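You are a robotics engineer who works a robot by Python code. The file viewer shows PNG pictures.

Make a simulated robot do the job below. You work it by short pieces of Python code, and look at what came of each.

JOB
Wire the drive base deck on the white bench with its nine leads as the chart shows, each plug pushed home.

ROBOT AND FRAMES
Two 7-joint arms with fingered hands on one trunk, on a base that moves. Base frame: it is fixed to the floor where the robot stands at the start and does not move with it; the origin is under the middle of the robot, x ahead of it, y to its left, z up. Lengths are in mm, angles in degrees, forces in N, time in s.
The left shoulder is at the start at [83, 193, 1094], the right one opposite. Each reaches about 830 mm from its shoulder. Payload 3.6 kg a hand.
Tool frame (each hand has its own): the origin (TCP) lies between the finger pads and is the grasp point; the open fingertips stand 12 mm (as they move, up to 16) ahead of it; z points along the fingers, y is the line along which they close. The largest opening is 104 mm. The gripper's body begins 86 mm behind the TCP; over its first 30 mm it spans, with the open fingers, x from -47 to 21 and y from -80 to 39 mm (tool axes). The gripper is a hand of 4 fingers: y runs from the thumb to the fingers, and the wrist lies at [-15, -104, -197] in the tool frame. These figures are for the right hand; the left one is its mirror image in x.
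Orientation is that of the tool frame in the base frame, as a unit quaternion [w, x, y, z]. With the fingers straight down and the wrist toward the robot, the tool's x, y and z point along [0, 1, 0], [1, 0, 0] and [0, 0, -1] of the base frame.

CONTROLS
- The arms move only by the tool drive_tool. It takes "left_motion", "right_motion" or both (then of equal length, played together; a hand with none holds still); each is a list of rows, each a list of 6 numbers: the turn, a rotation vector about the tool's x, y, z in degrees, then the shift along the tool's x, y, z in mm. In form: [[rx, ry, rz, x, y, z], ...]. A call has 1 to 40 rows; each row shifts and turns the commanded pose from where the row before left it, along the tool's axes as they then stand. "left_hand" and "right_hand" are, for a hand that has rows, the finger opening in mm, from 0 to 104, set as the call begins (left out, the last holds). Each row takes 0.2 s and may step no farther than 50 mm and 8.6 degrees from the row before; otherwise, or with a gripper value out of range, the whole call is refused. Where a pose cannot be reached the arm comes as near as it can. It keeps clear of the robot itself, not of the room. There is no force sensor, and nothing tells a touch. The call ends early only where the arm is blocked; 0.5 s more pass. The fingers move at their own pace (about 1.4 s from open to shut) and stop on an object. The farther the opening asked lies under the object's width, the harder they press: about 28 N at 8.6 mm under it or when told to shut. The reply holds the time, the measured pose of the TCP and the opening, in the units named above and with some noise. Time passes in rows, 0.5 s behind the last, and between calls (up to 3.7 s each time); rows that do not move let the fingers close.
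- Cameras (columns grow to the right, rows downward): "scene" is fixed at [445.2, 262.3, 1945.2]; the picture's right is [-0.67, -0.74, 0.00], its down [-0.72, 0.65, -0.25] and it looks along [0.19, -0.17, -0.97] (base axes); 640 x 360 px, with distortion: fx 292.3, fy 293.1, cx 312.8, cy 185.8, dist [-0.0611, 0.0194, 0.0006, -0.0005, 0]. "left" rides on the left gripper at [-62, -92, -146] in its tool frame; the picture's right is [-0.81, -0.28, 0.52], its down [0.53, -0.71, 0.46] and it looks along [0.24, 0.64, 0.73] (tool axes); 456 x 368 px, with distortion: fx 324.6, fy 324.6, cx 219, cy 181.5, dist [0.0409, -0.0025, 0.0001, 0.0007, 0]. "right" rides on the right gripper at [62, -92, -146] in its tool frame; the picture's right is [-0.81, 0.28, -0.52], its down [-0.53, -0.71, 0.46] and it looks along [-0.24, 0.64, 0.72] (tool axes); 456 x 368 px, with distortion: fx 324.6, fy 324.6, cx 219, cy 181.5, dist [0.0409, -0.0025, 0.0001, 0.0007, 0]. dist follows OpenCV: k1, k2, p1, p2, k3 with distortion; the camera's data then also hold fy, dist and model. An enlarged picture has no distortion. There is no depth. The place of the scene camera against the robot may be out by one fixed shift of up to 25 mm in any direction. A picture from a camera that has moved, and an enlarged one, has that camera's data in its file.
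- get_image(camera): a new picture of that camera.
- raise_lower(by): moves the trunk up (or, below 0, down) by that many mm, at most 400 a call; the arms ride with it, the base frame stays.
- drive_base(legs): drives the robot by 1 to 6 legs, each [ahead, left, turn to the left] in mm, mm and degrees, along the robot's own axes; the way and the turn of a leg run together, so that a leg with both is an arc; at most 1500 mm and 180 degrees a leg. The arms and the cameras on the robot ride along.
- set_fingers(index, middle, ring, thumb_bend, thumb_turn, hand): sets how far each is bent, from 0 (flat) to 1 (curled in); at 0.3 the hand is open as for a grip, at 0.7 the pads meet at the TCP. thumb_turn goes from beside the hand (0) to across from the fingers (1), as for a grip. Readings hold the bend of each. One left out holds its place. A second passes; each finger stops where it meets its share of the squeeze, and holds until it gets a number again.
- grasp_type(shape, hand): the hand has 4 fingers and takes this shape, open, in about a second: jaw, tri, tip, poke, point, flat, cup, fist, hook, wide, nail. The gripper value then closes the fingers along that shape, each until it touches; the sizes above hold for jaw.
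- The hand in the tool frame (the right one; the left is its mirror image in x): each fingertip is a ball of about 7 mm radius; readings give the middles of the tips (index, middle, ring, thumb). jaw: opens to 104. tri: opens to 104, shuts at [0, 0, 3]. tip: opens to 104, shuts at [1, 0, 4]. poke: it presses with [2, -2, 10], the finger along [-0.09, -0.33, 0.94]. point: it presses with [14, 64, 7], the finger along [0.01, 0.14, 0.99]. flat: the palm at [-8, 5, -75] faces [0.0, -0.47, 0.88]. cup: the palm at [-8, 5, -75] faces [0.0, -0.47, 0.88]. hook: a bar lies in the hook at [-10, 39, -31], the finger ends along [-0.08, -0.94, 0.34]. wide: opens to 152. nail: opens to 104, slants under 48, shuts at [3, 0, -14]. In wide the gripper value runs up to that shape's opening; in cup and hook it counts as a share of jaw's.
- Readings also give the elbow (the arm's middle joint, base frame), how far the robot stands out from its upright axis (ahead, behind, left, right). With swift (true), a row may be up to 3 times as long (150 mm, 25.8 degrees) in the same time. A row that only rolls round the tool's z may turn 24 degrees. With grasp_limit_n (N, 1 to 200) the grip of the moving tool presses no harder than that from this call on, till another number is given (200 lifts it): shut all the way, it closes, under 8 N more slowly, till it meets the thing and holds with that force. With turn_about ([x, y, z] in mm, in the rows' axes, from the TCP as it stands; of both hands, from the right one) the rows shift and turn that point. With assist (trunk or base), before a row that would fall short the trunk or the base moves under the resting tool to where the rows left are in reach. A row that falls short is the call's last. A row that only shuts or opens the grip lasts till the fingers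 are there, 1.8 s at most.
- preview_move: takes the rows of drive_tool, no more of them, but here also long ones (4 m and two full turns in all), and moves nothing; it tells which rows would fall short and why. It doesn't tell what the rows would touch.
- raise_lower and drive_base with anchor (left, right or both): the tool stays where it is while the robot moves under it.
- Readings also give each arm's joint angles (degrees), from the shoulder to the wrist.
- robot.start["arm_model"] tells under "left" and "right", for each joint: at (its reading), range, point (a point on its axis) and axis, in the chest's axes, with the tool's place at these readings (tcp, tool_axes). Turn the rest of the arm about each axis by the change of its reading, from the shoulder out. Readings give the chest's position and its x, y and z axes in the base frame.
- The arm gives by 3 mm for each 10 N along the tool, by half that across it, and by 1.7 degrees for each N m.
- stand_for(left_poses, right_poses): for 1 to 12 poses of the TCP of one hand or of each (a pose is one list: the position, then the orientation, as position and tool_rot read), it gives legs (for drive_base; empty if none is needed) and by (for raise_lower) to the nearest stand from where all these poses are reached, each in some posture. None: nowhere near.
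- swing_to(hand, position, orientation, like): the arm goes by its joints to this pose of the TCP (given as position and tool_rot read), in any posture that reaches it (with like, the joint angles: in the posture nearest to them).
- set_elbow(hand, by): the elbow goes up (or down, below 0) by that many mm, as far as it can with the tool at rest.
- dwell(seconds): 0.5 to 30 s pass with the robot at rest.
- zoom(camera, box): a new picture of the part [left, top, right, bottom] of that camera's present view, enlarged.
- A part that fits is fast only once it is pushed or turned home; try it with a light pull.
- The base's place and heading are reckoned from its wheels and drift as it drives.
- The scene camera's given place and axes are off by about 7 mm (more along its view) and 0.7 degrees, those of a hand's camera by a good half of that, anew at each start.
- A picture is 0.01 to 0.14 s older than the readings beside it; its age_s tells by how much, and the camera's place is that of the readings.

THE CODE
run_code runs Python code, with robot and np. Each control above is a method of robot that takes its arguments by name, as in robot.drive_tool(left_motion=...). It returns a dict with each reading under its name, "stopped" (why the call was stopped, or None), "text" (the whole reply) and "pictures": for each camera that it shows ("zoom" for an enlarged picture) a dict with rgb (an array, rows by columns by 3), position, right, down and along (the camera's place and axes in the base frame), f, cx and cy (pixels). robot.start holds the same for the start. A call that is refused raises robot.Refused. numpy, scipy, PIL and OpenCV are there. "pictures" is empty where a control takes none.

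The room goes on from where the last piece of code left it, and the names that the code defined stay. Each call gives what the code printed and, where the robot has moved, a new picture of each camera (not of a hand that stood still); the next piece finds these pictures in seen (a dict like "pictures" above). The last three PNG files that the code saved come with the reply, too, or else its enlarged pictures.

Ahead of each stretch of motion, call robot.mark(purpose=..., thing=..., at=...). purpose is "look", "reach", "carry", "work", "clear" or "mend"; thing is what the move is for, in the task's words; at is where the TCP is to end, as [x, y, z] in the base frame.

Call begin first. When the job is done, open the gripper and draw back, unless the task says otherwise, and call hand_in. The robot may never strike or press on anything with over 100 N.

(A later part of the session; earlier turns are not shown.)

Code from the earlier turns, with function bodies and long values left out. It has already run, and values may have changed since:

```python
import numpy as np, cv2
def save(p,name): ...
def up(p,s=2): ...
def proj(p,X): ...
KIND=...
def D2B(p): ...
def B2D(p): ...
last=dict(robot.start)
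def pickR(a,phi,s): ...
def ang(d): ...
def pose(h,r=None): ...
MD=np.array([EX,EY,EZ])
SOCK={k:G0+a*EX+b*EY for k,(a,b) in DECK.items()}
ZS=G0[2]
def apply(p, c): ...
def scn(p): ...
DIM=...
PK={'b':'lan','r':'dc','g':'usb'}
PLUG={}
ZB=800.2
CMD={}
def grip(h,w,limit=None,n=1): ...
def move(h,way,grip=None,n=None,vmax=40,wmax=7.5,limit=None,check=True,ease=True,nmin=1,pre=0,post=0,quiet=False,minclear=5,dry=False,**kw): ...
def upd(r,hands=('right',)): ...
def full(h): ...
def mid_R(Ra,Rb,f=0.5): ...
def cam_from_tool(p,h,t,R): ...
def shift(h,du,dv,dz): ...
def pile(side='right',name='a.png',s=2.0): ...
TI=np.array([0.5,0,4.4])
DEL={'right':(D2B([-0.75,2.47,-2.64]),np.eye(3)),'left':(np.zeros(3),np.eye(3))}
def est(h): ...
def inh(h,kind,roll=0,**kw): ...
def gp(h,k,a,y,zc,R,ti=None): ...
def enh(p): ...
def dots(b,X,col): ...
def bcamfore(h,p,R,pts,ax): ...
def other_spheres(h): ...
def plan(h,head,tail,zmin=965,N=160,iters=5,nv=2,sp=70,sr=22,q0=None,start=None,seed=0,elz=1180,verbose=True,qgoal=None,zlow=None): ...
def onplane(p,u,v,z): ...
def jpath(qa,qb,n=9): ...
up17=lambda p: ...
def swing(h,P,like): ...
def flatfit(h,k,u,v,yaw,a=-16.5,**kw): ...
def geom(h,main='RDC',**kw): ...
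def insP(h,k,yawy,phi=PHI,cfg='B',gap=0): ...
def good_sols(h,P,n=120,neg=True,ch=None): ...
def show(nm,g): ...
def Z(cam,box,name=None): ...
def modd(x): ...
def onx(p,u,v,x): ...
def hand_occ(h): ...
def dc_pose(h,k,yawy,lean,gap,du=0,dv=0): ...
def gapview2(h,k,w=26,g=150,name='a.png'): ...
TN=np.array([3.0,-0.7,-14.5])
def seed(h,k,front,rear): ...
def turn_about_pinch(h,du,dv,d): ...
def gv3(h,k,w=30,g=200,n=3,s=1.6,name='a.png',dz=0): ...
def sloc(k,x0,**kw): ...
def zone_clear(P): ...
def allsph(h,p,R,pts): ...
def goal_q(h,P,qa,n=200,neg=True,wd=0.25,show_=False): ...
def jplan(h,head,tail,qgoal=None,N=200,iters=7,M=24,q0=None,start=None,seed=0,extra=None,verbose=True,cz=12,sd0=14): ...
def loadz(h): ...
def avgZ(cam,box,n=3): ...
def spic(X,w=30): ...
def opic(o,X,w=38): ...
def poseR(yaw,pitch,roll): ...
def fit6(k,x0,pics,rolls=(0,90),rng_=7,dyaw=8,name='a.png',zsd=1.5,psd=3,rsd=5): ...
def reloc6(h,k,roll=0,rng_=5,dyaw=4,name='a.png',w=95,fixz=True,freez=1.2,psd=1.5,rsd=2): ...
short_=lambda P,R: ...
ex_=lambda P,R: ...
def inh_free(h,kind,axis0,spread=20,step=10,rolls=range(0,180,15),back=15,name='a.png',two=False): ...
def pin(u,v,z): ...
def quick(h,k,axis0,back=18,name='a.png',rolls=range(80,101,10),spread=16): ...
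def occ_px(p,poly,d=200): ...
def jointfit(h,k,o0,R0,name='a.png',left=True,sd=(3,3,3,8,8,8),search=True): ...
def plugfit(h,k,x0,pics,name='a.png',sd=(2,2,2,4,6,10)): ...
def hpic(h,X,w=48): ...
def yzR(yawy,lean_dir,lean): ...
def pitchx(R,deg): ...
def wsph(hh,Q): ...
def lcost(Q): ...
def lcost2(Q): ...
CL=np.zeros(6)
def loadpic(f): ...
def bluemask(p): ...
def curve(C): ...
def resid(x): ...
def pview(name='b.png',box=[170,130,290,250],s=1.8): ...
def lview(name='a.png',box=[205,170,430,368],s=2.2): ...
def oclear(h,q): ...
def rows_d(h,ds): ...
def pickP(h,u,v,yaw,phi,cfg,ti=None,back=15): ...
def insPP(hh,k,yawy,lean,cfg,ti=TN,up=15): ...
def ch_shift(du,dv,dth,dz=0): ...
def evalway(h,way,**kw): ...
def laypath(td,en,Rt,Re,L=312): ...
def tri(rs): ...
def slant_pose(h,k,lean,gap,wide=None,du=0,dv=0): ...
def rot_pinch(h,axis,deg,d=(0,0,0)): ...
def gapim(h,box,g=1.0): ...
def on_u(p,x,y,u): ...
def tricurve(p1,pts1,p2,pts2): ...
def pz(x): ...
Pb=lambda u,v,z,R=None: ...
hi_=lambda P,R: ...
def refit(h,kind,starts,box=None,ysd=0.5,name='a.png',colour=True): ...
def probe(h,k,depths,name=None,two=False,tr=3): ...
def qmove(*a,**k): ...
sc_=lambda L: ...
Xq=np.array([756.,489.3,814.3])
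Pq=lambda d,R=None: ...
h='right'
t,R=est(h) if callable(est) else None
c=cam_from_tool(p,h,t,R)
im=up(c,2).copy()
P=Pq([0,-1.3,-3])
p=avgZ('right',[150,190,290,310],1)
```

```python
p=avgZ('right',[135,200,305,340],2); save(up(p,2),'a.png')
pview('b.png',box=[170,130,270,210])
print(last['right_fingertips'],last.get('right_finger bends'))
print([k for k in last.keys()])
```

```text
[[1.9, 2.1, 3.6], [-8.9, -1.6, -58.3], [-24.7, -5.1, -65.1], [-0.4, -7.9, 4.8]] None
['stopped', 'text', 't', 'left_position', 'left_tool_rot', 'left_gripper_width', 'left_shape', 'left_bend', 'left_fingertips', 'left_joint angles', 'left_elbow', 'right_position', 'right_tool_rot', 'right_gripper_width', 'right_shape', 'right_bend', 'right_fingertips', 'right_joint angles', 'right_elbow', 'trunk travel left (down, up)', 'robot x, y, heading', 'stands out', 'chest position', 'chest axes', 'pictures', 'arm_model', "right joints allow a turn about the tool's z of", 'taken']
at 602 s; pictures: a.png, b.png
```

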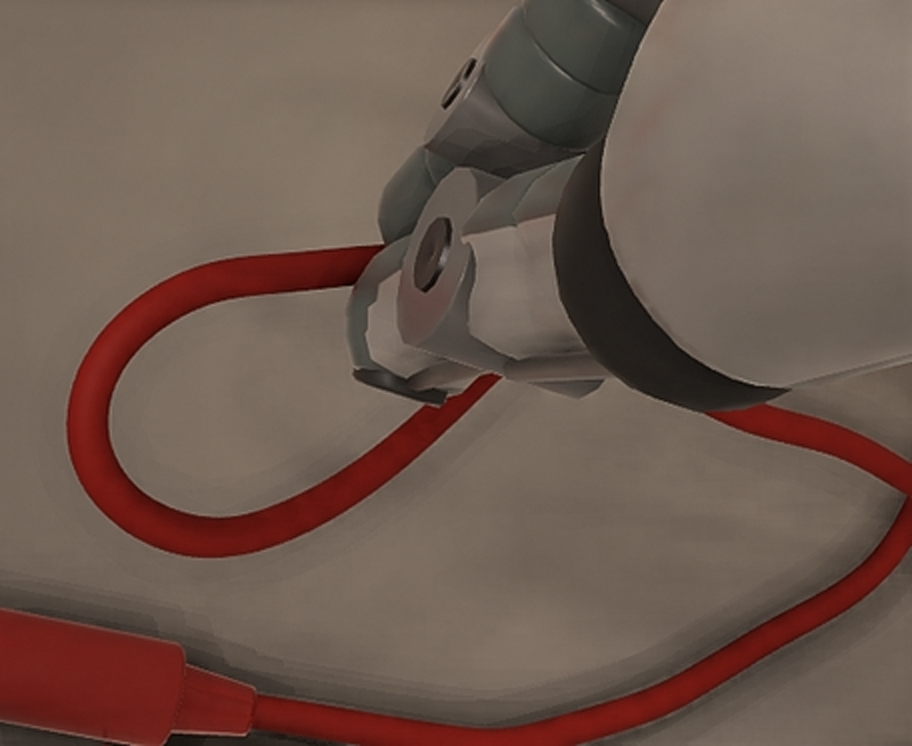

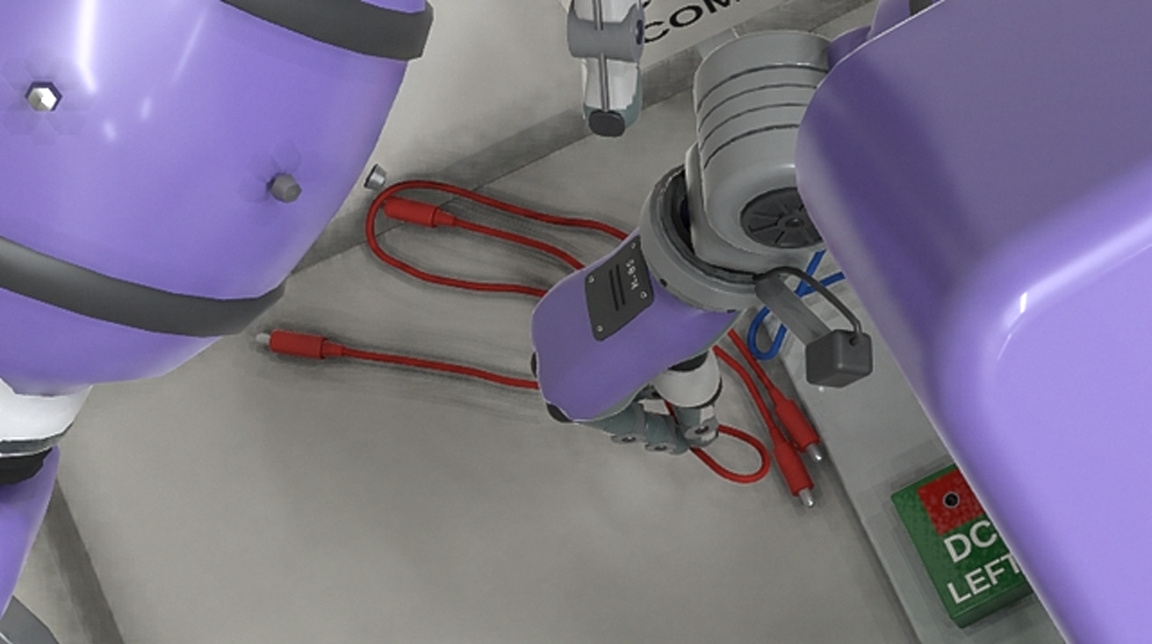

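```python
Rt=pitchx(yzR(70,160,15),60); Re=pitchx(yzR(22,-68,24),12)
print(B2D(CMD[h][1][:,0]),B2D(CMD[h][1][:,1]),B2D(CMD[h][1][:,2])); print(B2D(Rt[:,0]),B2D(Rt[:,1]),B2D(Rt[:,2]))
way=[(D2B([715,530,930]),mid_R(CMD[h][1],Rt,.2)),(D2B([690,555,1020]),mid_R(CMD[h][1],Rt,.5))]
rest=[(D2B([650,580,1110]),mid_R(CMD[h][1],Rt,.85)),(D2B([610,595,1160]),Rt)]
print(evalway(h,way)); print(evalway(h,way+rest))
```

```text
[-0.97  0.21  0.14] [ 0.21  0.98 -0.  ] [-0.14  0.03 -0.99]
[-0.91  0.33 -0.26] [-0.04  0.55  0.84] [ 0.42  0.77 -0.48]
{'n': 6, 'err': np.float64(0.0), 'clear': 112, 'marg': 33, 'q6': 39, 'oc': 137, 'cam': 0, 'dq': 11, 'end': array([ 79.,  16., -80., 111.,  32., -40.,  29.])}
{'n': 11, 'err': np.float64(0.0), 'clear': 113, 'marg': 18, 'q6': 39, 'oc': 110, 'cam': 0, 'dq': 11, 'end': array([ 63.,   6., -73., 126.,  -8., -43.,  34.])}
at 602 s; pictures: none, as the robot has not moved
```

```python
robot.mark(purpose='carry',thing='red DC lead',at=way[-1][0].round().tolist())
move(h,way,vmax=30)
pview('b.png',box=[170,130,290,230]); lview('a.png')
```

```text
right rows 7 max err 0.0 min clear 109 (sphere 9) min margin 33 end [ 79.  16. -80. 111.  32. -40.  29.] elbow [ 659.   84. 1101.]
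t=604.3 stopped=None | right uvz=[ 687.9   555.16 1022.7 ] w=0.0 tips=[[1.9, 2.1, 3.6], [-0.4, -7.9, 4.8]] q=[77, 16, -78, 112, 32, -41, 27] elbow=[ 656.   82. 1096.]
  read-cmd [-2.1   0.16  2.7 ] ang 0.11
at 605 s; pictures: scene, right, b.png, a.png
```

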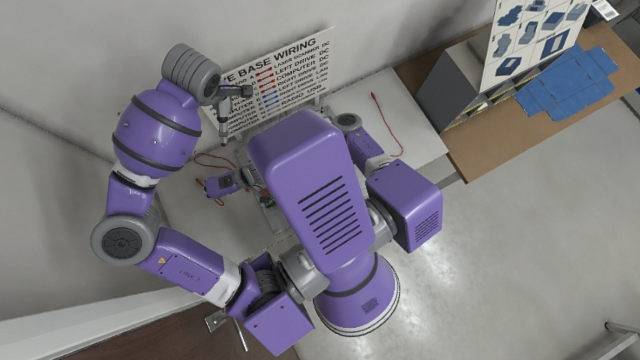

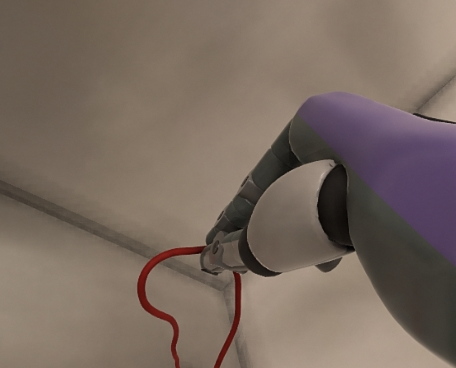

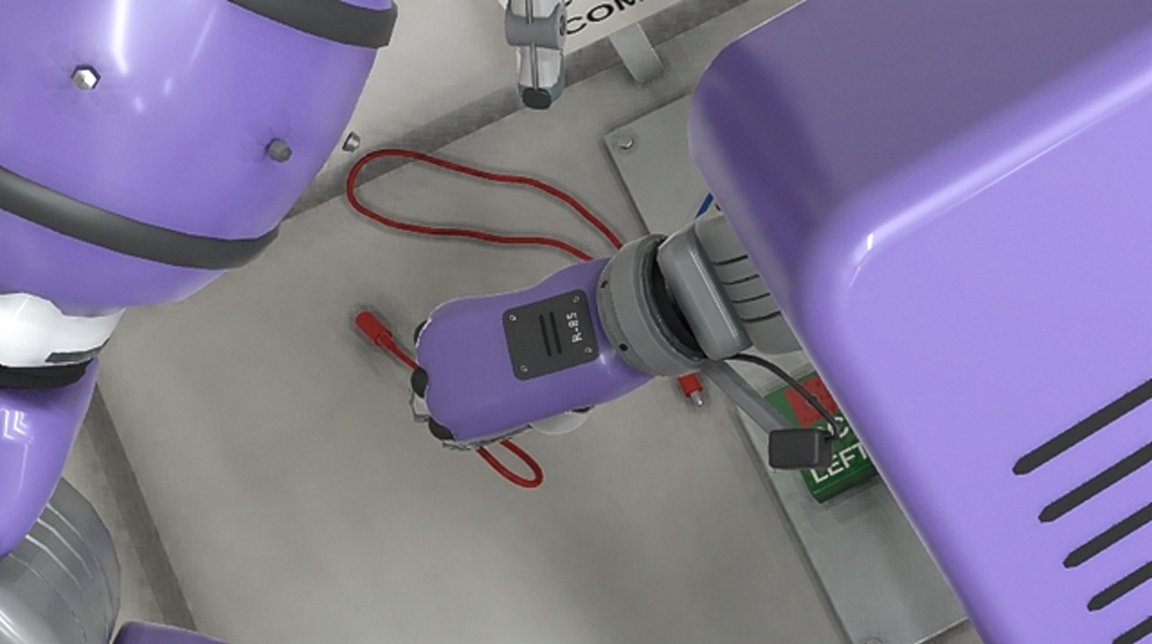

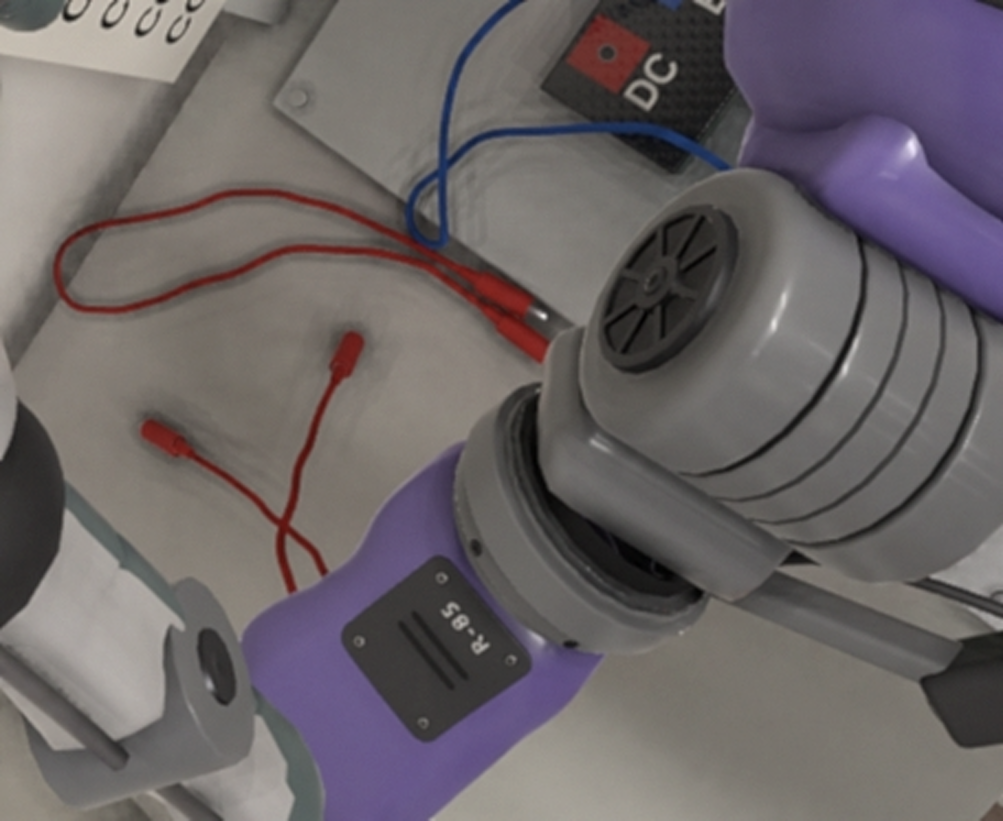

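```python
way=[(D2B([640,580,1110]),mid_R(CMD[h][1],Rt,.7)),(D2B([585,590,1150]),Rt)]
print(evalway(h,way))
robot.mark(purpose='carry',thing='red DC lead',at=way[-1][0].round().tolist())
move(h,way,vmax=30,post=2)
pview('b.png',box=[170,140,290,250]); save(full('left'),'a.png')
```

```text
{'n': 6, 'err': np.float64(0.0), 'clear': 116, 'marg': 15, 'q6': 41, 'oc': 120, 'cam': 0, 'dq': 10, 'end': array([ 58.,   5., -75., 129., -12., -45.,  31.])}
right rows 8 max err 0.0 min clear 117 (sphere 2) min margin 15 end [ 58.   5. -75. 129. -12. -45.  32.] elbow [ 588.  137. 1014.]
t=606.6 stopped=None | right uvz=[ 584.28  591.83 1149.4 ] w=0.0 tips=[[1.9, 2.1, 3.6], [-0.4, -7.9, 4.8]] q=[56, 4, -74, 129, -12, -46, 30] elbow=[ 584.  140. 1010.]
  read-cmd [-0.72  1.83 -0.6 ] ang 0.19
at 609 s; pictures: scene, right, b.png, a.png
```

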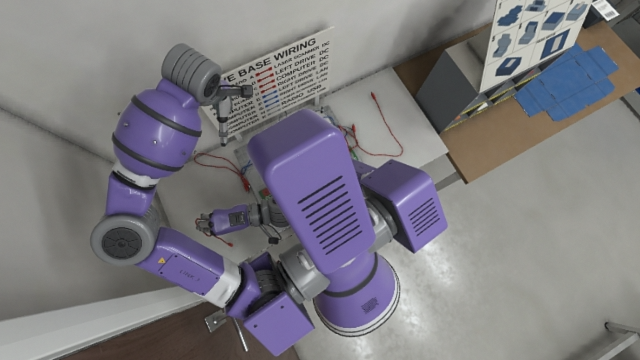

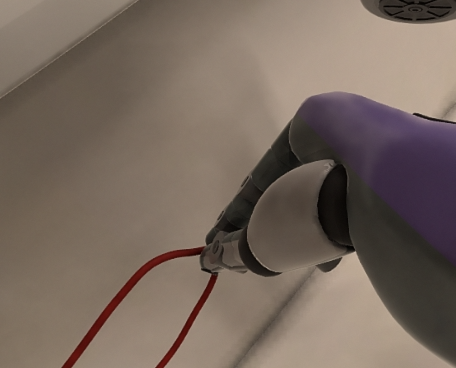

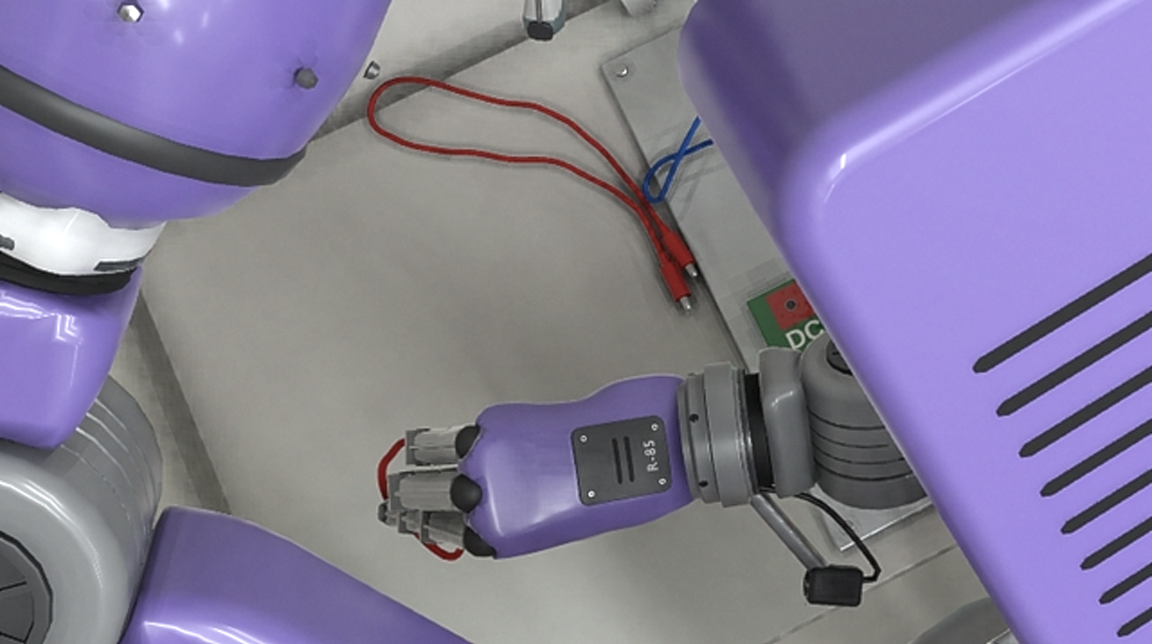

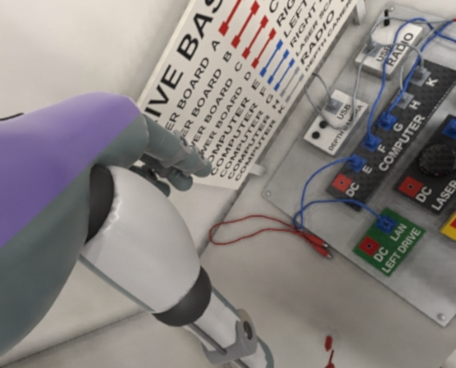

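```python
pl=apply(full('left'),CL); q=apply(Z('left',[270,290,390,368]),CL); save(up(q,2),'a.png')
ps=scn(Z('scene',[185,195,265,255])); save(up(ps,2),'b.png')
q2=apply(Z('left',[270,290,390,368]),CL); save(up(q2,2),'c.png')
print(q['rgb'].shape,ps['rgb'].shape)
```

```text
(373, 456, 3) (358, 640, 3)
at 615 s; pictures: a.png, b.png, c.png
```

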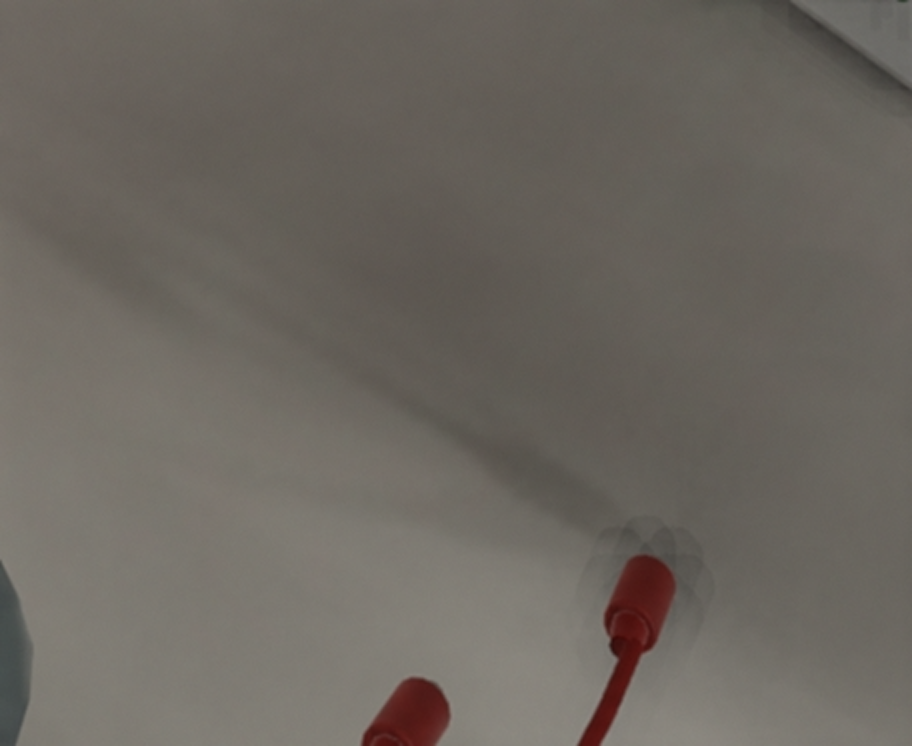

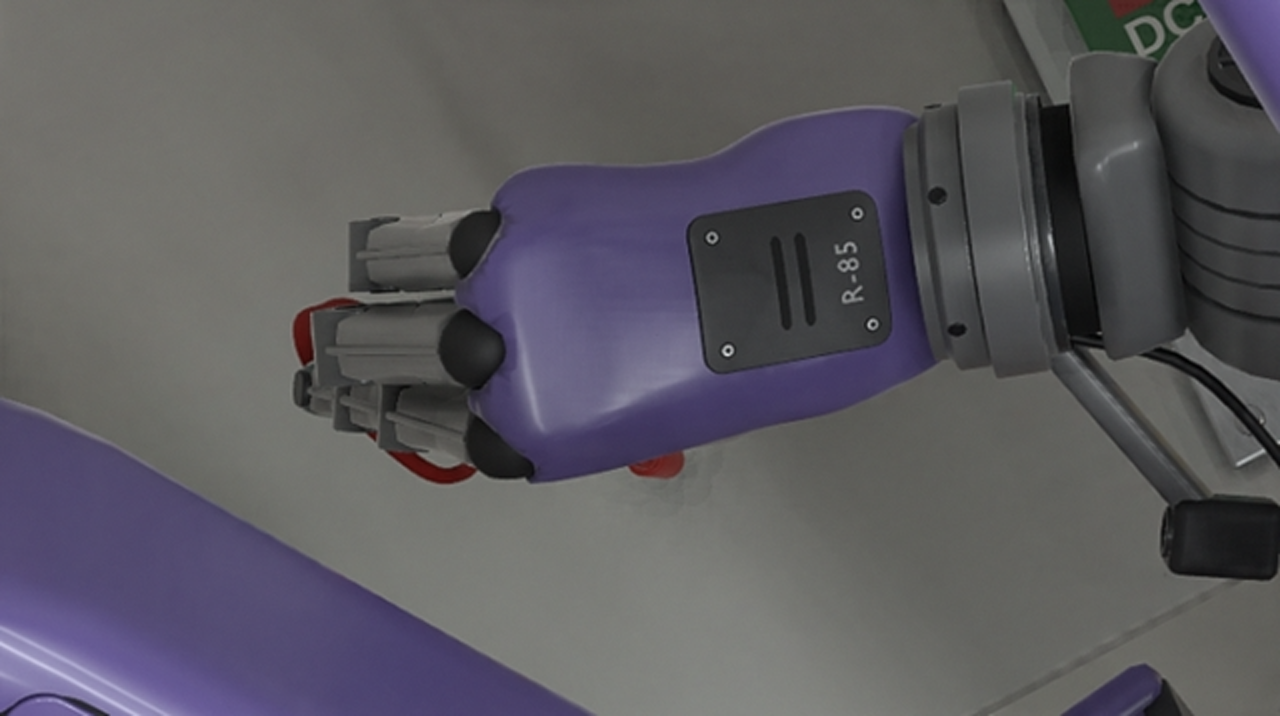

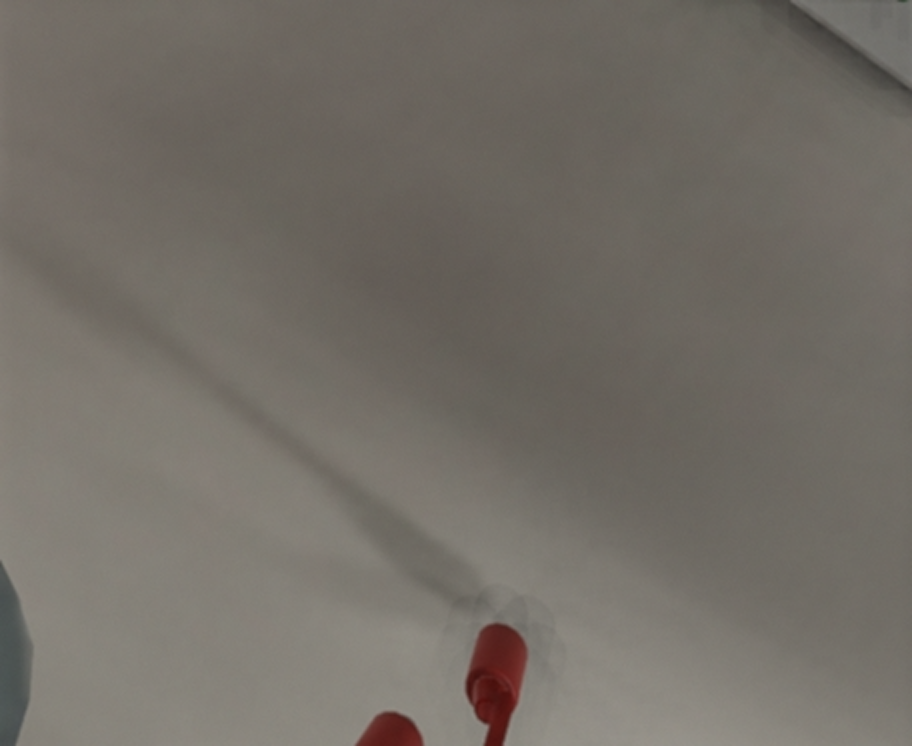

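```python
print(onplane(q,645/2,570/2,815),onplane(q2,497/2,640/2,815))
pts=[(592,574,1142,0),(615,550,1105,0.05),(632,530,1066,.12),(675,526,1040,.25),(745,528,985,.5),(808,532,910,.8),(832,535,842,1)]
way=[(D2B(p[:3]),mid_R(Rt,Re,p[3])) for p in pts]
print(evalway(h,way,vmax=22))
for u,v,y in [(580,575,150),(580,575,165),(585,590,150),(630,530,178),(630,545,180),(620,540,190)]:
    s=good_sols(h,pickP(h,u,v,y,70,'B',ti=TN)); print(u,v,y,s and (s[0].round(),round(s[1])))
```

```text
[588.05 579.17 815.  ] [602.71 617.72 815.  ]
{'n': 21, 'err': np.float64(0.0), 'clear': 57, 'marg': 12, 'q6': 33, 'oc': 108, 'cam': 0, 'dq': 5, 'end': array([ 56.,   1., -61.,  72.,   7., -43.,  62.])}
580 575 150 (array([ 58.,   2., -85.,  84.,  36., -46.,  37.]), 25)
580 575 165 (array([ 66.,  -1., -90.,  76.,  60., -41.,  12.]), 22)
585 590 150 (array([ 63.,  -1., -90.,  80.,  38., -43.,  40.]), 22)
630 530 178 (array([ 72.,   1., -90.,  66.,  89., -45., -23.]), 24)
630 545 180 (array([ 73.,  -3., -91.,  60.,  94., -45., -27.]), 20)
620 540 190 (array([ 73.,  -6., -91.,  55.,  99., -52., -40.]), 17)
at 615 s; pictures: none, as the robot has not moved
```

```python
robot.mark(purpose='carry',thing='red DC lead',at=way[-1][0].round().tolist())
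move(h,way,vmax=20)
T=pile('left','a.png',2.2); lview('b.png')
```

```text
right rows 23 max err 0.0 min clear 57 (sphere 9) min margin 13 end [ 56.   1. -61.  72.   7. -42.  62.] elbow [ 583.  156. 1012.]
t=621.6 stopped=None | right uvz=[832.5  532.99 844.5 ] w=0.0 tips=[[4.3, 2.1, 2.8], [-3.5, -4.0, 1.9]] q=[52, -1, -54, 72, 6, -43, 55] elbow=[ 566.  166. 1001.]
  read-cmd [ 0.5  -2.01  2.5 ] ang 0.26
at 622 s; pictures: scene, right, a.png, b.png
```

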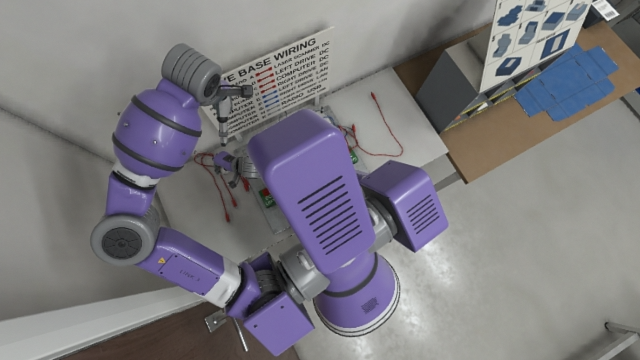

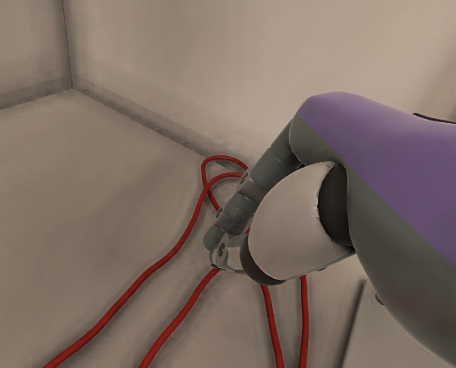

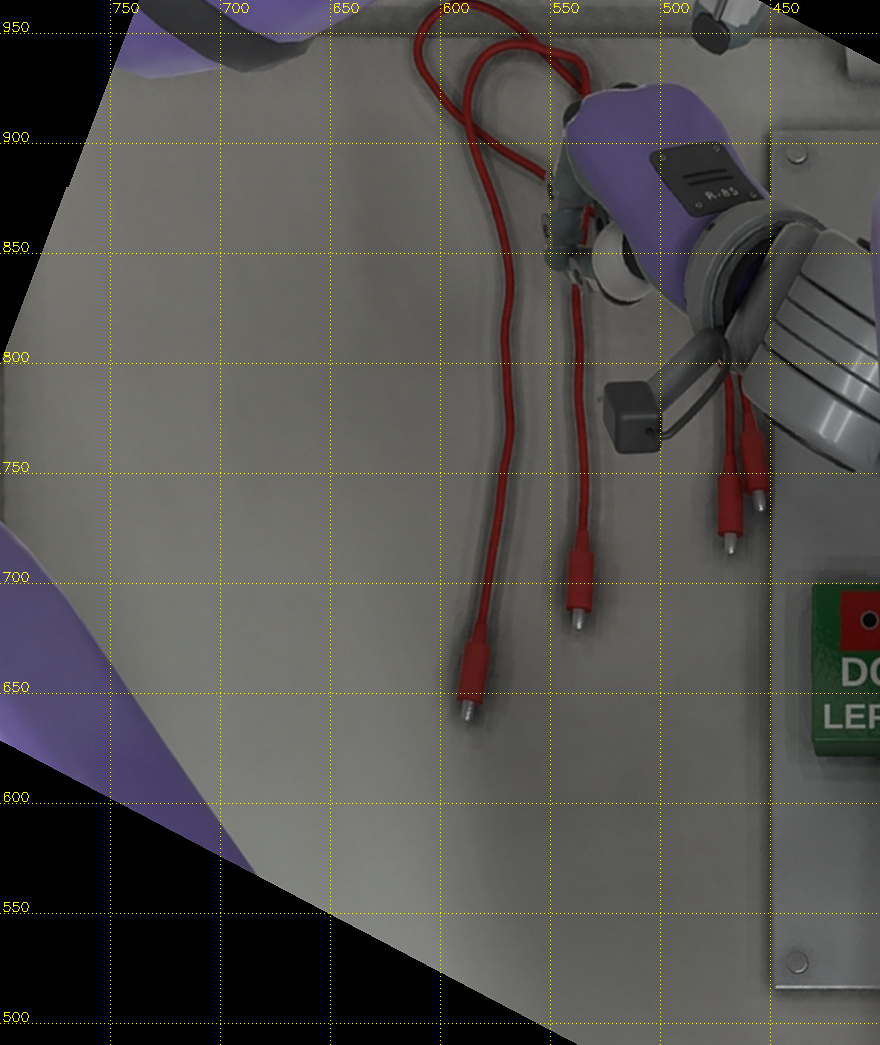

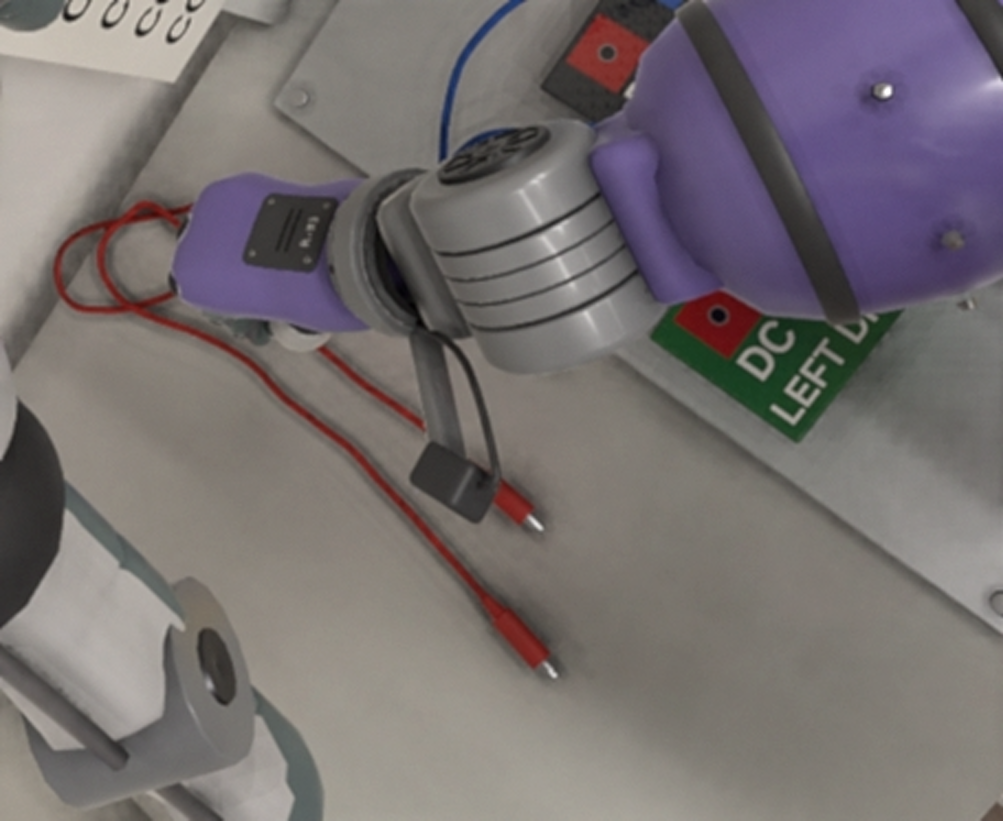

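```python
print(PK,[k for k in PLUG])
X=D2B([700,537,806]); r=fit6('r3a',(689,537,179),[spic(X),opic('left',X)],rolls=(0,),name='a.png'); PLUG['r3a']=np.r_[r[0][:2],ZB+6,r[0][3]]
X=D2B([658,585,806]); r=fit6('r3b',(646,587,172),[spic(X),opic('left',X)],rolls=(0,),name='b.png'); PLUG['r3b']=np.r_[r[0][:2],ZB+6,r[0][3]]
for k in('r3a','r3b'):
    for phi in (62,66,70):
        Rn=pitchx(pickR(ang(PLUG[k][3]),phi,1),1.5); s=good_sols(h,gp(h,k,-16,0,7,Rn,ti=TN)); print(k,phi,s and (s[0].round(),round(s[1]),round(s[2])))
for y in (10,20,30,40):
    for lean in (45,55):
        s=good_sols(h,insPP(h,'SDC',y,lean,'B')); s2=good_sols(h,insPP(h,'A',y,lean,'B')); print(y,lean,s and (s[0].round(),round(s[1]),round(s[2])),s2 and (s2[0].round(),round(s2[1]),round(s2[2])))
```

```text
{'b': 'lan', 'r': 'dc', 'g': 'usb'} ['b1a', 'r1a', 'r2b', 'r1b', 'b2a', 'b2b', 'g2a', 'g2b', 'b3a', 'b3b']
r3a roll 0 [687.32 536.74 803.89 177.86  -1.48  -9.94] score 0.39 0.56
r3b roll 0 [644.51 587.14 802.5  171.5   -1.13  -7.94] score 0.41 0.7
r3a 62 (array([ 75., -12., -89.,  29., 118., -56., -52.]), 11, 16)
r3a 66 (array([ 76.,  -8., -90.,  39., 112., -51., -46.]), 15, 19)
r3a 70 (array([ 75.,  -5., -89.,  46., 105., -47., -41.]), 18, 22)
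r3b 62 (array([ 70., -12., -85.,  42., 101., -46., -32.]), 11, 16)
r3b 66 (array([ 74., -10., -95.,  48., 104., -39., -28.]), 13, 19)
r3b 70 (array([ 72.,  -8., -90.,  53.,  90., -40., -21.]), 15, 22)
10 45 (array([ 15.,  -4., -46., 107., -62., -95.,  14.]), 19, 35) (array([ -1.,  -7., -51., 112., -75., -92.,  17.]), 16, 35)
10 55 (array([ 16.,  -6., -48.,  99., -70., -96.,  13.]), 17, 22) (array([   7.,   -4.,  -58.,  104.,  -77., -103.,   17.]), 12, 29)
20 45 (array([ 16.,   3., -50., 112., -55., -92.,  11.]), 23, 35) (array([  1.,   1., -55., 117., -70., -90.,  14.]), 24, 35)
20 55 (array([ 15.,   0., -52., 105., -65., -91.,  10.]), 23, 26) (array([  2.,  -1., -58., 109., -78., -93.,  13.]), 22, 29)
30 45 (array([ 11.,   5., -47., 117., -53., -81.,   3.]), 27, 35) (array([ -5.,   3., -52., 121., -68., -78.,   7.]), 23, 35)
30 55 (array([ 13.,   6., -52., 111., -62., -84.,   5.]), 29, 29) (array([  1.,   5., -59., 114., -75., -86.,   9.]), 28, 29)
40 45 (array([  2.,   2., -38., 121., -49., -65., -11.]), 23, 35) (array([-18.,  -3., -41., 125., -66., -56.,  -7.]), 19, 35)
40 55 (array([  6.,   7., -47., 116., -60., -70.,  -2.]), 28, 29) (array([ -3.,   9., -57., 119., -73., -75.,   5.]), 25, 29)
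at 622 s; pictures: a.png, b.png
```

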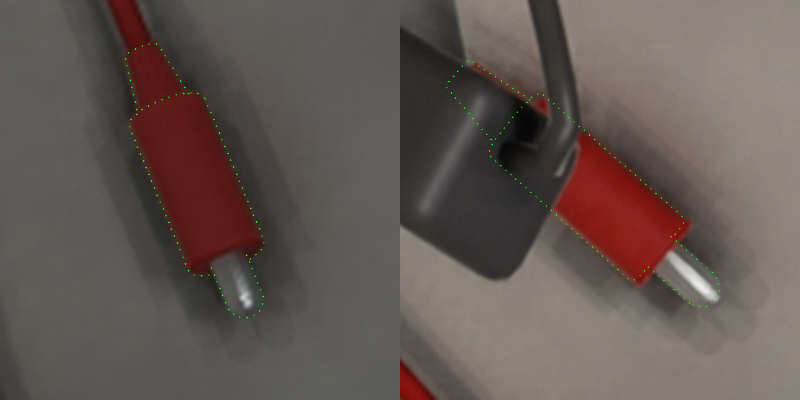

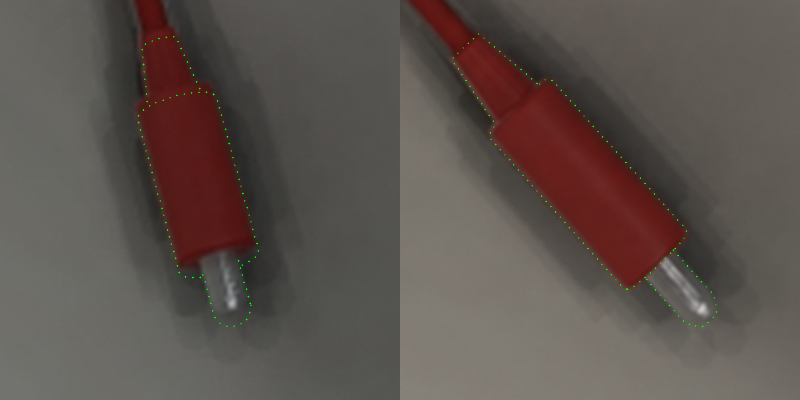

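```python
k='r3a'; Rn=pitchx(pickR(ang(PLUG[k][3]),66,1),1.5)
P=gp(h,k,-16,0,7,Rn,ti=TN)
up_=lambda P,dz,du=0,dv=0:(P[0]+D2B([du,dv,dz]),P[1])
way=[(D2B([780,535,880]),mid_R(CMD[h][1],Rn,.45)),up_(P,85,10)]
print(evalway(h,way),evalway(h,way+[up_(P,25),P]))
```

```text
{'n': 11, 'err': np.float64(0.0), 'clear': 60, 'marg': 21, 'q6': 43, 'oc': 179, 'cam': 0, 'dq': 11, 'end': array([ 76.,  -2., -74.,  57.,  93., -61., -29.])} {'n': 13, 'err': np.float64(0.0), 'clear': 19, 'marg': 14, 'q6': 43, 'oc': 184, 'cam': 0, 'dq': 11, 'end': array([ 70.,  -9., -75.,  39.,  95., -57., -45.])}
at 622 s; pictures: none, as the robot has not moved
```

```python
robot.mark(purpose='reach',thing='red DC lead plug for LASER DC',at=P[0].round().tolist())
qmove(h,way,vmax=40,wmax=8,grip=22)
r=robot.grasp_type(shape='nail',hand='right'); upd(r,hands=(h,))
move(h,[up_(P,24)],vmax=14,grip=22,limit=10,post=1)
x=reloc6(h,k,0,fixz=False)
```

```text
t=625.3 stopped=None | right uvz=[711.34 538.14 880.7 ] w=100.0 tips=[[-0.7, 53.4, 3.4], [0.6, -59.4, 2.2]] q=[74, -3, -70, 57, 88, -64, -29] elbow=[ 643.  187. 1083.]
right rows 6 max err 0.0 min clear 43 (sphere 9) min margin 17 end [ 71.  -6. -74.  47.  92. -58. -38.] elbow [ 624.  199. 1068.]
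t=627.2 stopped=None | right uvz=[699.38 538.9  817.6 ] w=25.5 tips=[[2.0, 19.6, -13.8], [1.8, -20.9, -14.9]] q=[75, -5, -84, 47, 103, -53, -39] elbow=[ 639.  200. 1086.]
  read-cmd [0.58 1.56 2.05] ang 0.17
r3a [686.76 533.64 806.   176.53   0.52   0.32] dz -0.17 +- 0.46 score 0.75 0.88 tips(a,left,up) [-16.73 -23.82  30.61 -17.87  16.68  30.57]
at 627 s; pictures: scene, right, a.png
```

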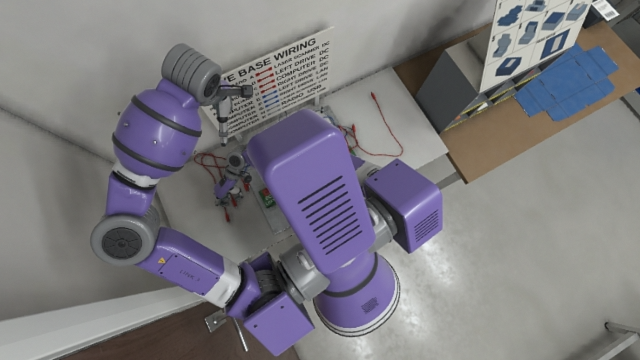

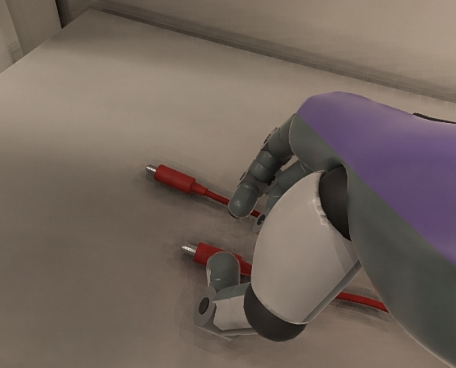

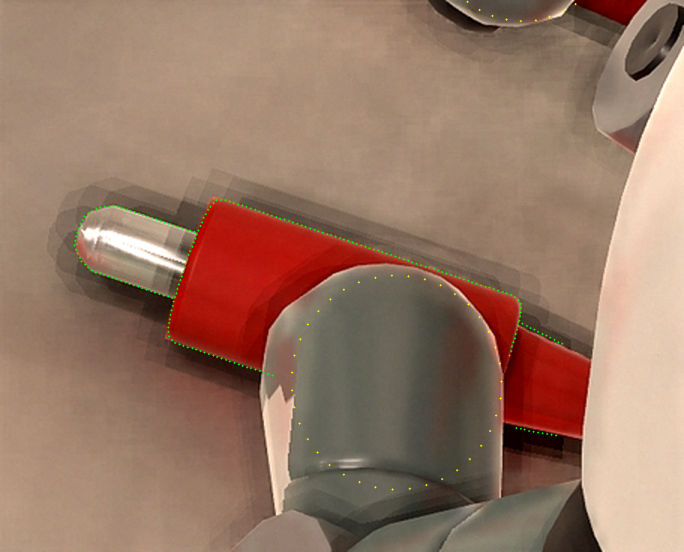

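```python
Rn=pitchx(pickR(ang(PLUG[k][3]),66,1),1.5); P=gp(h,k,-16,0,7,Rn,ti=TN)
move(h,[up_(P,12),P],vmax=9,minclear=-5)
x=reloc6(h,k,0,fixz=False,name='b.png')
```

```text
right rows 4 max err 0.0 min clear 19 (sphere 9) min margin 17 end [ 73.  -6. -84.  43. 104. -52. -42.] elbow [ 627.  202. 1073.]
t=628.5 stopped=None | right uvz=[699.53 533.46 794.7 ] w=21.8 tips=[[3.2, 17.6, -13.2], [1.6, -18.1, -16.1]] q=[73, -6, -83, 44, 103, -52, -42] elbow=[ 627.  202. 1071.]
  read-cmd [ 1.27 -0.47  3.15] ang 0.21
r3a [687.29 534.1  805.6  176.64   0.63   0.56] dz -0.58 +- 0.52 score 0.86 0.95 tips(a,left,up) [-15.03 -17.81   6.91 -17.21  17.96   8.05]
at 628 s; pictures: scene, right, b.png
```

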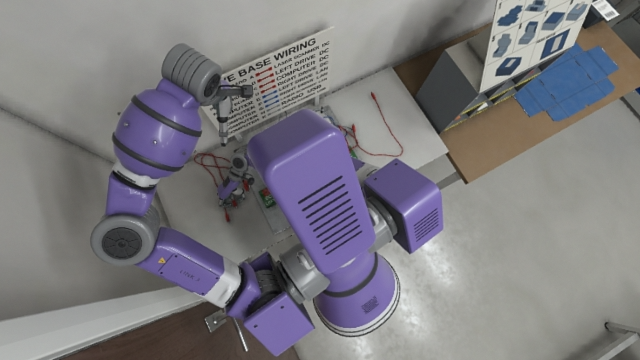

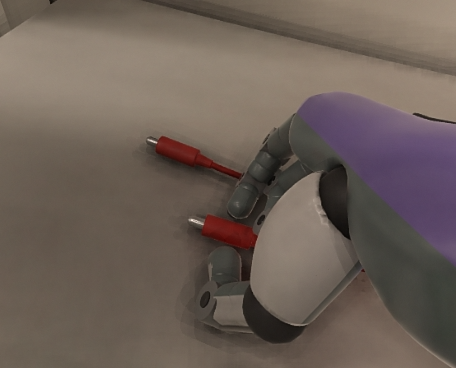

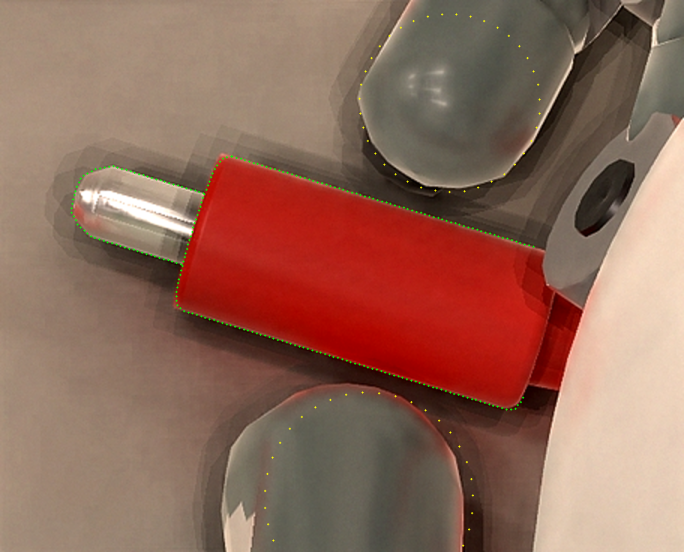

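```python
grip(h,0,limit=6)
print(last['right_fingertips'])
robot.mark(purpose='carry',thing='red DC lead plug for LASER DC',at=shift(h,0,0,40)[0].round().tolist())
move(h,[shift(h,0,0,16),shift(h,-3,-3,40)],vmax=10,limit=10,minclear=-5)
x=inh(h,'dc',phi=66,back=16)
```

```text
t=630.0 stopped=None | right uvz=[699.51 533.56 794.5 ] w=6.4 tips=[[4.1, 8.8, -12.8], [2.2, -13.1, -15.5]] q=[73, -6, -83, 44, 103, -52, -42] elbow=[ 627.  200. 1073.]
[[4.1, 8.8, -12.8], [-9.2, -3.1, -51.4], [-24.4, -7.4, -60.5], [2.2, -13.1, -15.5]]
right rows 6 max err 0.0 min clear 24 (sphere 9) min margin 18 end [ 76.  -1. -85.  56. 101. -52. -32.] elbow [ 644.  175. 1085.]
t=631.6 stopped=None | right uvz=[695.42 531.38 833.8 ] w=5.5 tips=[[4.1, 8.8, -12.8], [2.2, -13.1, -15.5]] q=[76, 0, -84, 57, 100, -52, -31] elbow=[ 644.  174. 1084.]
  read-cmd [0.16 0.44 2.25] ang 0.21
inhand x [-0.6  -0.09  3.18 -0.    1.44 -3.63] inl 0.93 tip [24.67 -3.85 -1.78] centre-mid [-0.13  3.16] back 15.3
  tips in plug axes [-14.63  11.15  -2.3  -16.02 -10.89  -4.03]
at 632 s; pictures: scene, right, a.png
```

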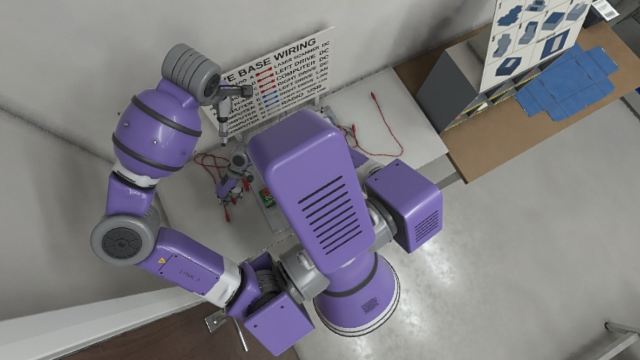

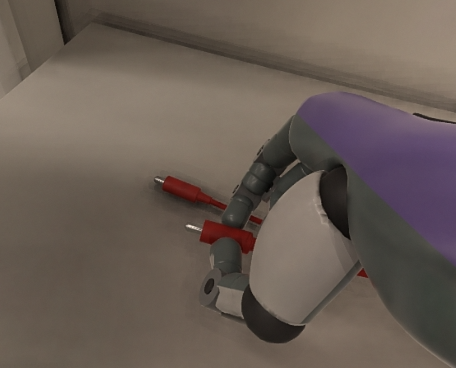

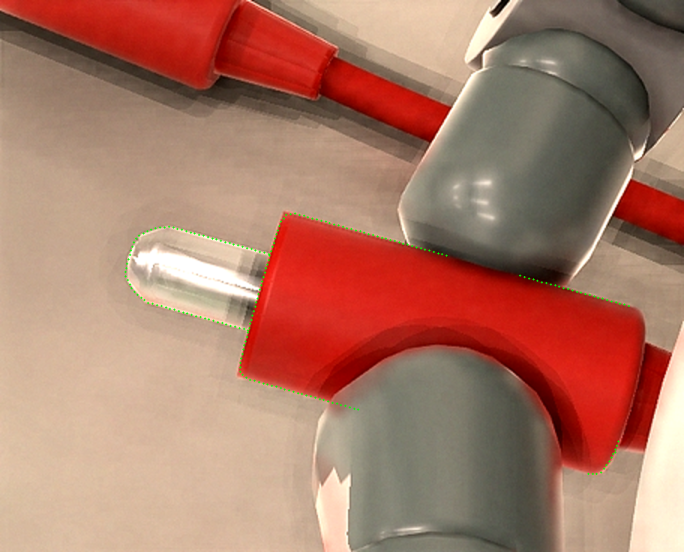

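```python
def hand_caps(h,open_=0):
    tp=np.array(last[h+'_fingertips']); ix,th=tp[0]+[0,open_,0],tp[3]-[0,open_,0]
    seg=[(ix,ix+[0,14,-10],7.6),(ix+[0,14,-10],[6,40+open_,-45],9),([6,40+open_,-45],[10,30,-85],10),
         (th,th+[0,-24,-6.5],8),(th+[0,-24,-6.5],th+[0,-26,-8],10.5),(th+[0,-24,-6.5],[0,-45,-62],11),([0,-45,-66],[-2,-42,-85],19),
         (tp[1],[-10,15,-36],8),([-10,15,-36],[-10,36,-52],9),([-10,36,-52],[-10,28,-88],10),(tp[2],[-27,12,-44],8),([-27,12,-44],[-29,32,-58],9),([-29,32,-58],[-30,26,-92],10),
         ([2,10,-100],[2,-45,-110],20),([-28,10,-100],[-28,-45,-110],20),([-12,-50,-135],[-15,-104,-197],42),([62,-92,-146],[60,-92,-146],20),([60,-92,-146],[15,-80,-165],8)]
    P=[];r=[];nm=[]
    for i,(a,b,rr) in enumerate(seg):
        for s in np.linspace(0,1,6): P.append(np.array(a,float)*(1-s)+np.array(b,float)*s); r.append(rr); nm.append(i)
    return np.array(P),np.array(r),np.array(nm)
def cyl(P,c,r,top):
    d=np.linalg.norm(P[:,:2]-c,axis=1)-r; e=P[:,2]-top; return np.hypot(np.maximum(d,0),np.maximum(e,0))+np.minimum(np.maximum(d,e),0)
def room(h,pose_,plugs,open_=0):
    P,r,nm=hand_caps(h,open_); t,R=pose_; W=(P@R.T+t+DEL[h][0])@MD.T; out={}
    def put(n,d): d=d-r; out[n]=(round(d.min()),int(nm[d.argmin()]))
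    put('dome',cyl(W,[676,224],25,865)); put('face',W[:,2]-ZS)
    for s in plugs:
        c=B2D(SOCK[s])[:2]; put(s,np.minimum(cyl(W,c,8.5 if KIND[s]!='dc' else 6,866),cyl(W,c,4,877))); put(s+'~',cyl(W,c,2,905))
    return out
for y in (0,10,20,30,40,50):
    for lean in (46,52,60,66):
        for gap in (-9,):
            Pq_=dc_pose(h,'SDC',y,lean,gap if lean>55 else 0); print(y,lean,room(h,Pq_,['LLAN']),room(h,Pq_,[],9)['dome'])
```

```text
0 46 {'dome': (18, 3), 'face': (16, 0), 'LLAN': (30, 13), 'LLAN~': (6, 13)} (21, 3)
0 52 {'dome': (21, 3), 'face': (16, 0), 'LLAN': (22, 13), 'LLAN~': (-4, 13)} (23, 3)
0 60 {'dome': (25, 0), 'face': (5, 16), 'LLAN': (3, 13), 'LLAN~': (-19, 13)} (27, 3)
0 66 {'dome': (27, 0), 'face': (-10, 16), 'LLAN': (-5, 13), 'LLAN~': (-14, 13)} (29, 3)
10 46 {'dome': (16, 3), 'face': (16, 0), 'LLAN': (30, 13), 'LLAN~': (6, 13)} (17, 3)
10 52 {'dome': (19, 3), 'face': (16, 0), 'LLAN': (22, 13), 'LLAN~': (-4, 13)} (20, 3)
10 60 {'dome': (23, 3), 'face': (5, 16), 'LLAN': (3, 13), 'LLAN~': (-20, 13)} (23, 3)
10 66 {'dome': (26, 3), 'face': (-10, 16), 'LLAN': (-5, 13), 'LLAN~': (-16, 13)} (26, 3)
20 46 {'dome': (15, 3), 'face': (16, 0), 'LLAN': (28, 2), 'LLAN~': (7, 13)} (14, 3)
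20 52 {'dome': (17, 3), 'face': (16, 0), 'LLAN': (20, 2), 'LLAN~': (-2, 13)} (16, 3)
20 60 {'dome': (21, 3), 'face': (5, 16), 'LLAN': (2, 2), 'LLAN~': (-10, 13)} (20, 3)
20 66 {'dome': (24, 3), 'face': (-10, 16), 'LLAN': (-3, 2), 'LLAN~': (-8, 13)} (23, 3)
30 46 {'dome': (11, 5), 'face': (16, 0), 'LLAN': (24, 2), 'LLAN~': (7, 2)} (10, 3)
30 52 {'dome': (14, 5), 'face': (16, 0), 'LLAN': (17, 2), 'LLAN~': (-1, 2)} (13, 3)
30 60 {'dome': (18, 5), 'face': (5, 16), 'LLAN': (-1, 2), 'LLAN~': (-8, 2)} (16, 3)
30 66 {'dome': (21, 3), 'face': (-10, 16), 'LLAN': (-9, 2), 'LLAN~': (-8, 2)} (19, 3)
40 46 {'dome': (5, 5), 'face': (16, 0), 'LLAN': (21, 2), 'LLAN~': (7, 2)} (5, 5)
40 52 {'dome': (8, 5), 'face': (16, 0), 'LLAN': (15, 2), 'LLAN~': (3, 2)} (8, 5)
40 60 {'dome': (12, 5), 'face': (5, 16), 'LLAN': (0, 2), 'LLAN~': (0, 2)} (13, 3)
40 66 {'dome': (15, 5), 'face': (-10, 16), 'LLAN': (-3, 2), 'LLAN~': (-1, 2)} (15, 3)
50 46 {'dome': (-1, 5), 'face': (16, 0), 'LLAN': (20, 2), 'LLAN~': (12, 2)} (-2, 5)
50 52 {'dome': (2, 5), 'face': (16, 0), 'LLAN': (14, 2), 'LLAN~': (10, 2)} (1, 5)
50 60 {'dome': (6, 5), 'face': (5, 16), 'LLAN': (6, 2), 'LLAN~': (8, 2)} (5, 5)
50 66 {'dome': (9, 5), 'face': (-10, 16), 'LLAN': (1, 2), 'LLAN~': (6, 2)} (8, 5)
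at 632 s; pictures: none, as the robot has not moved
```

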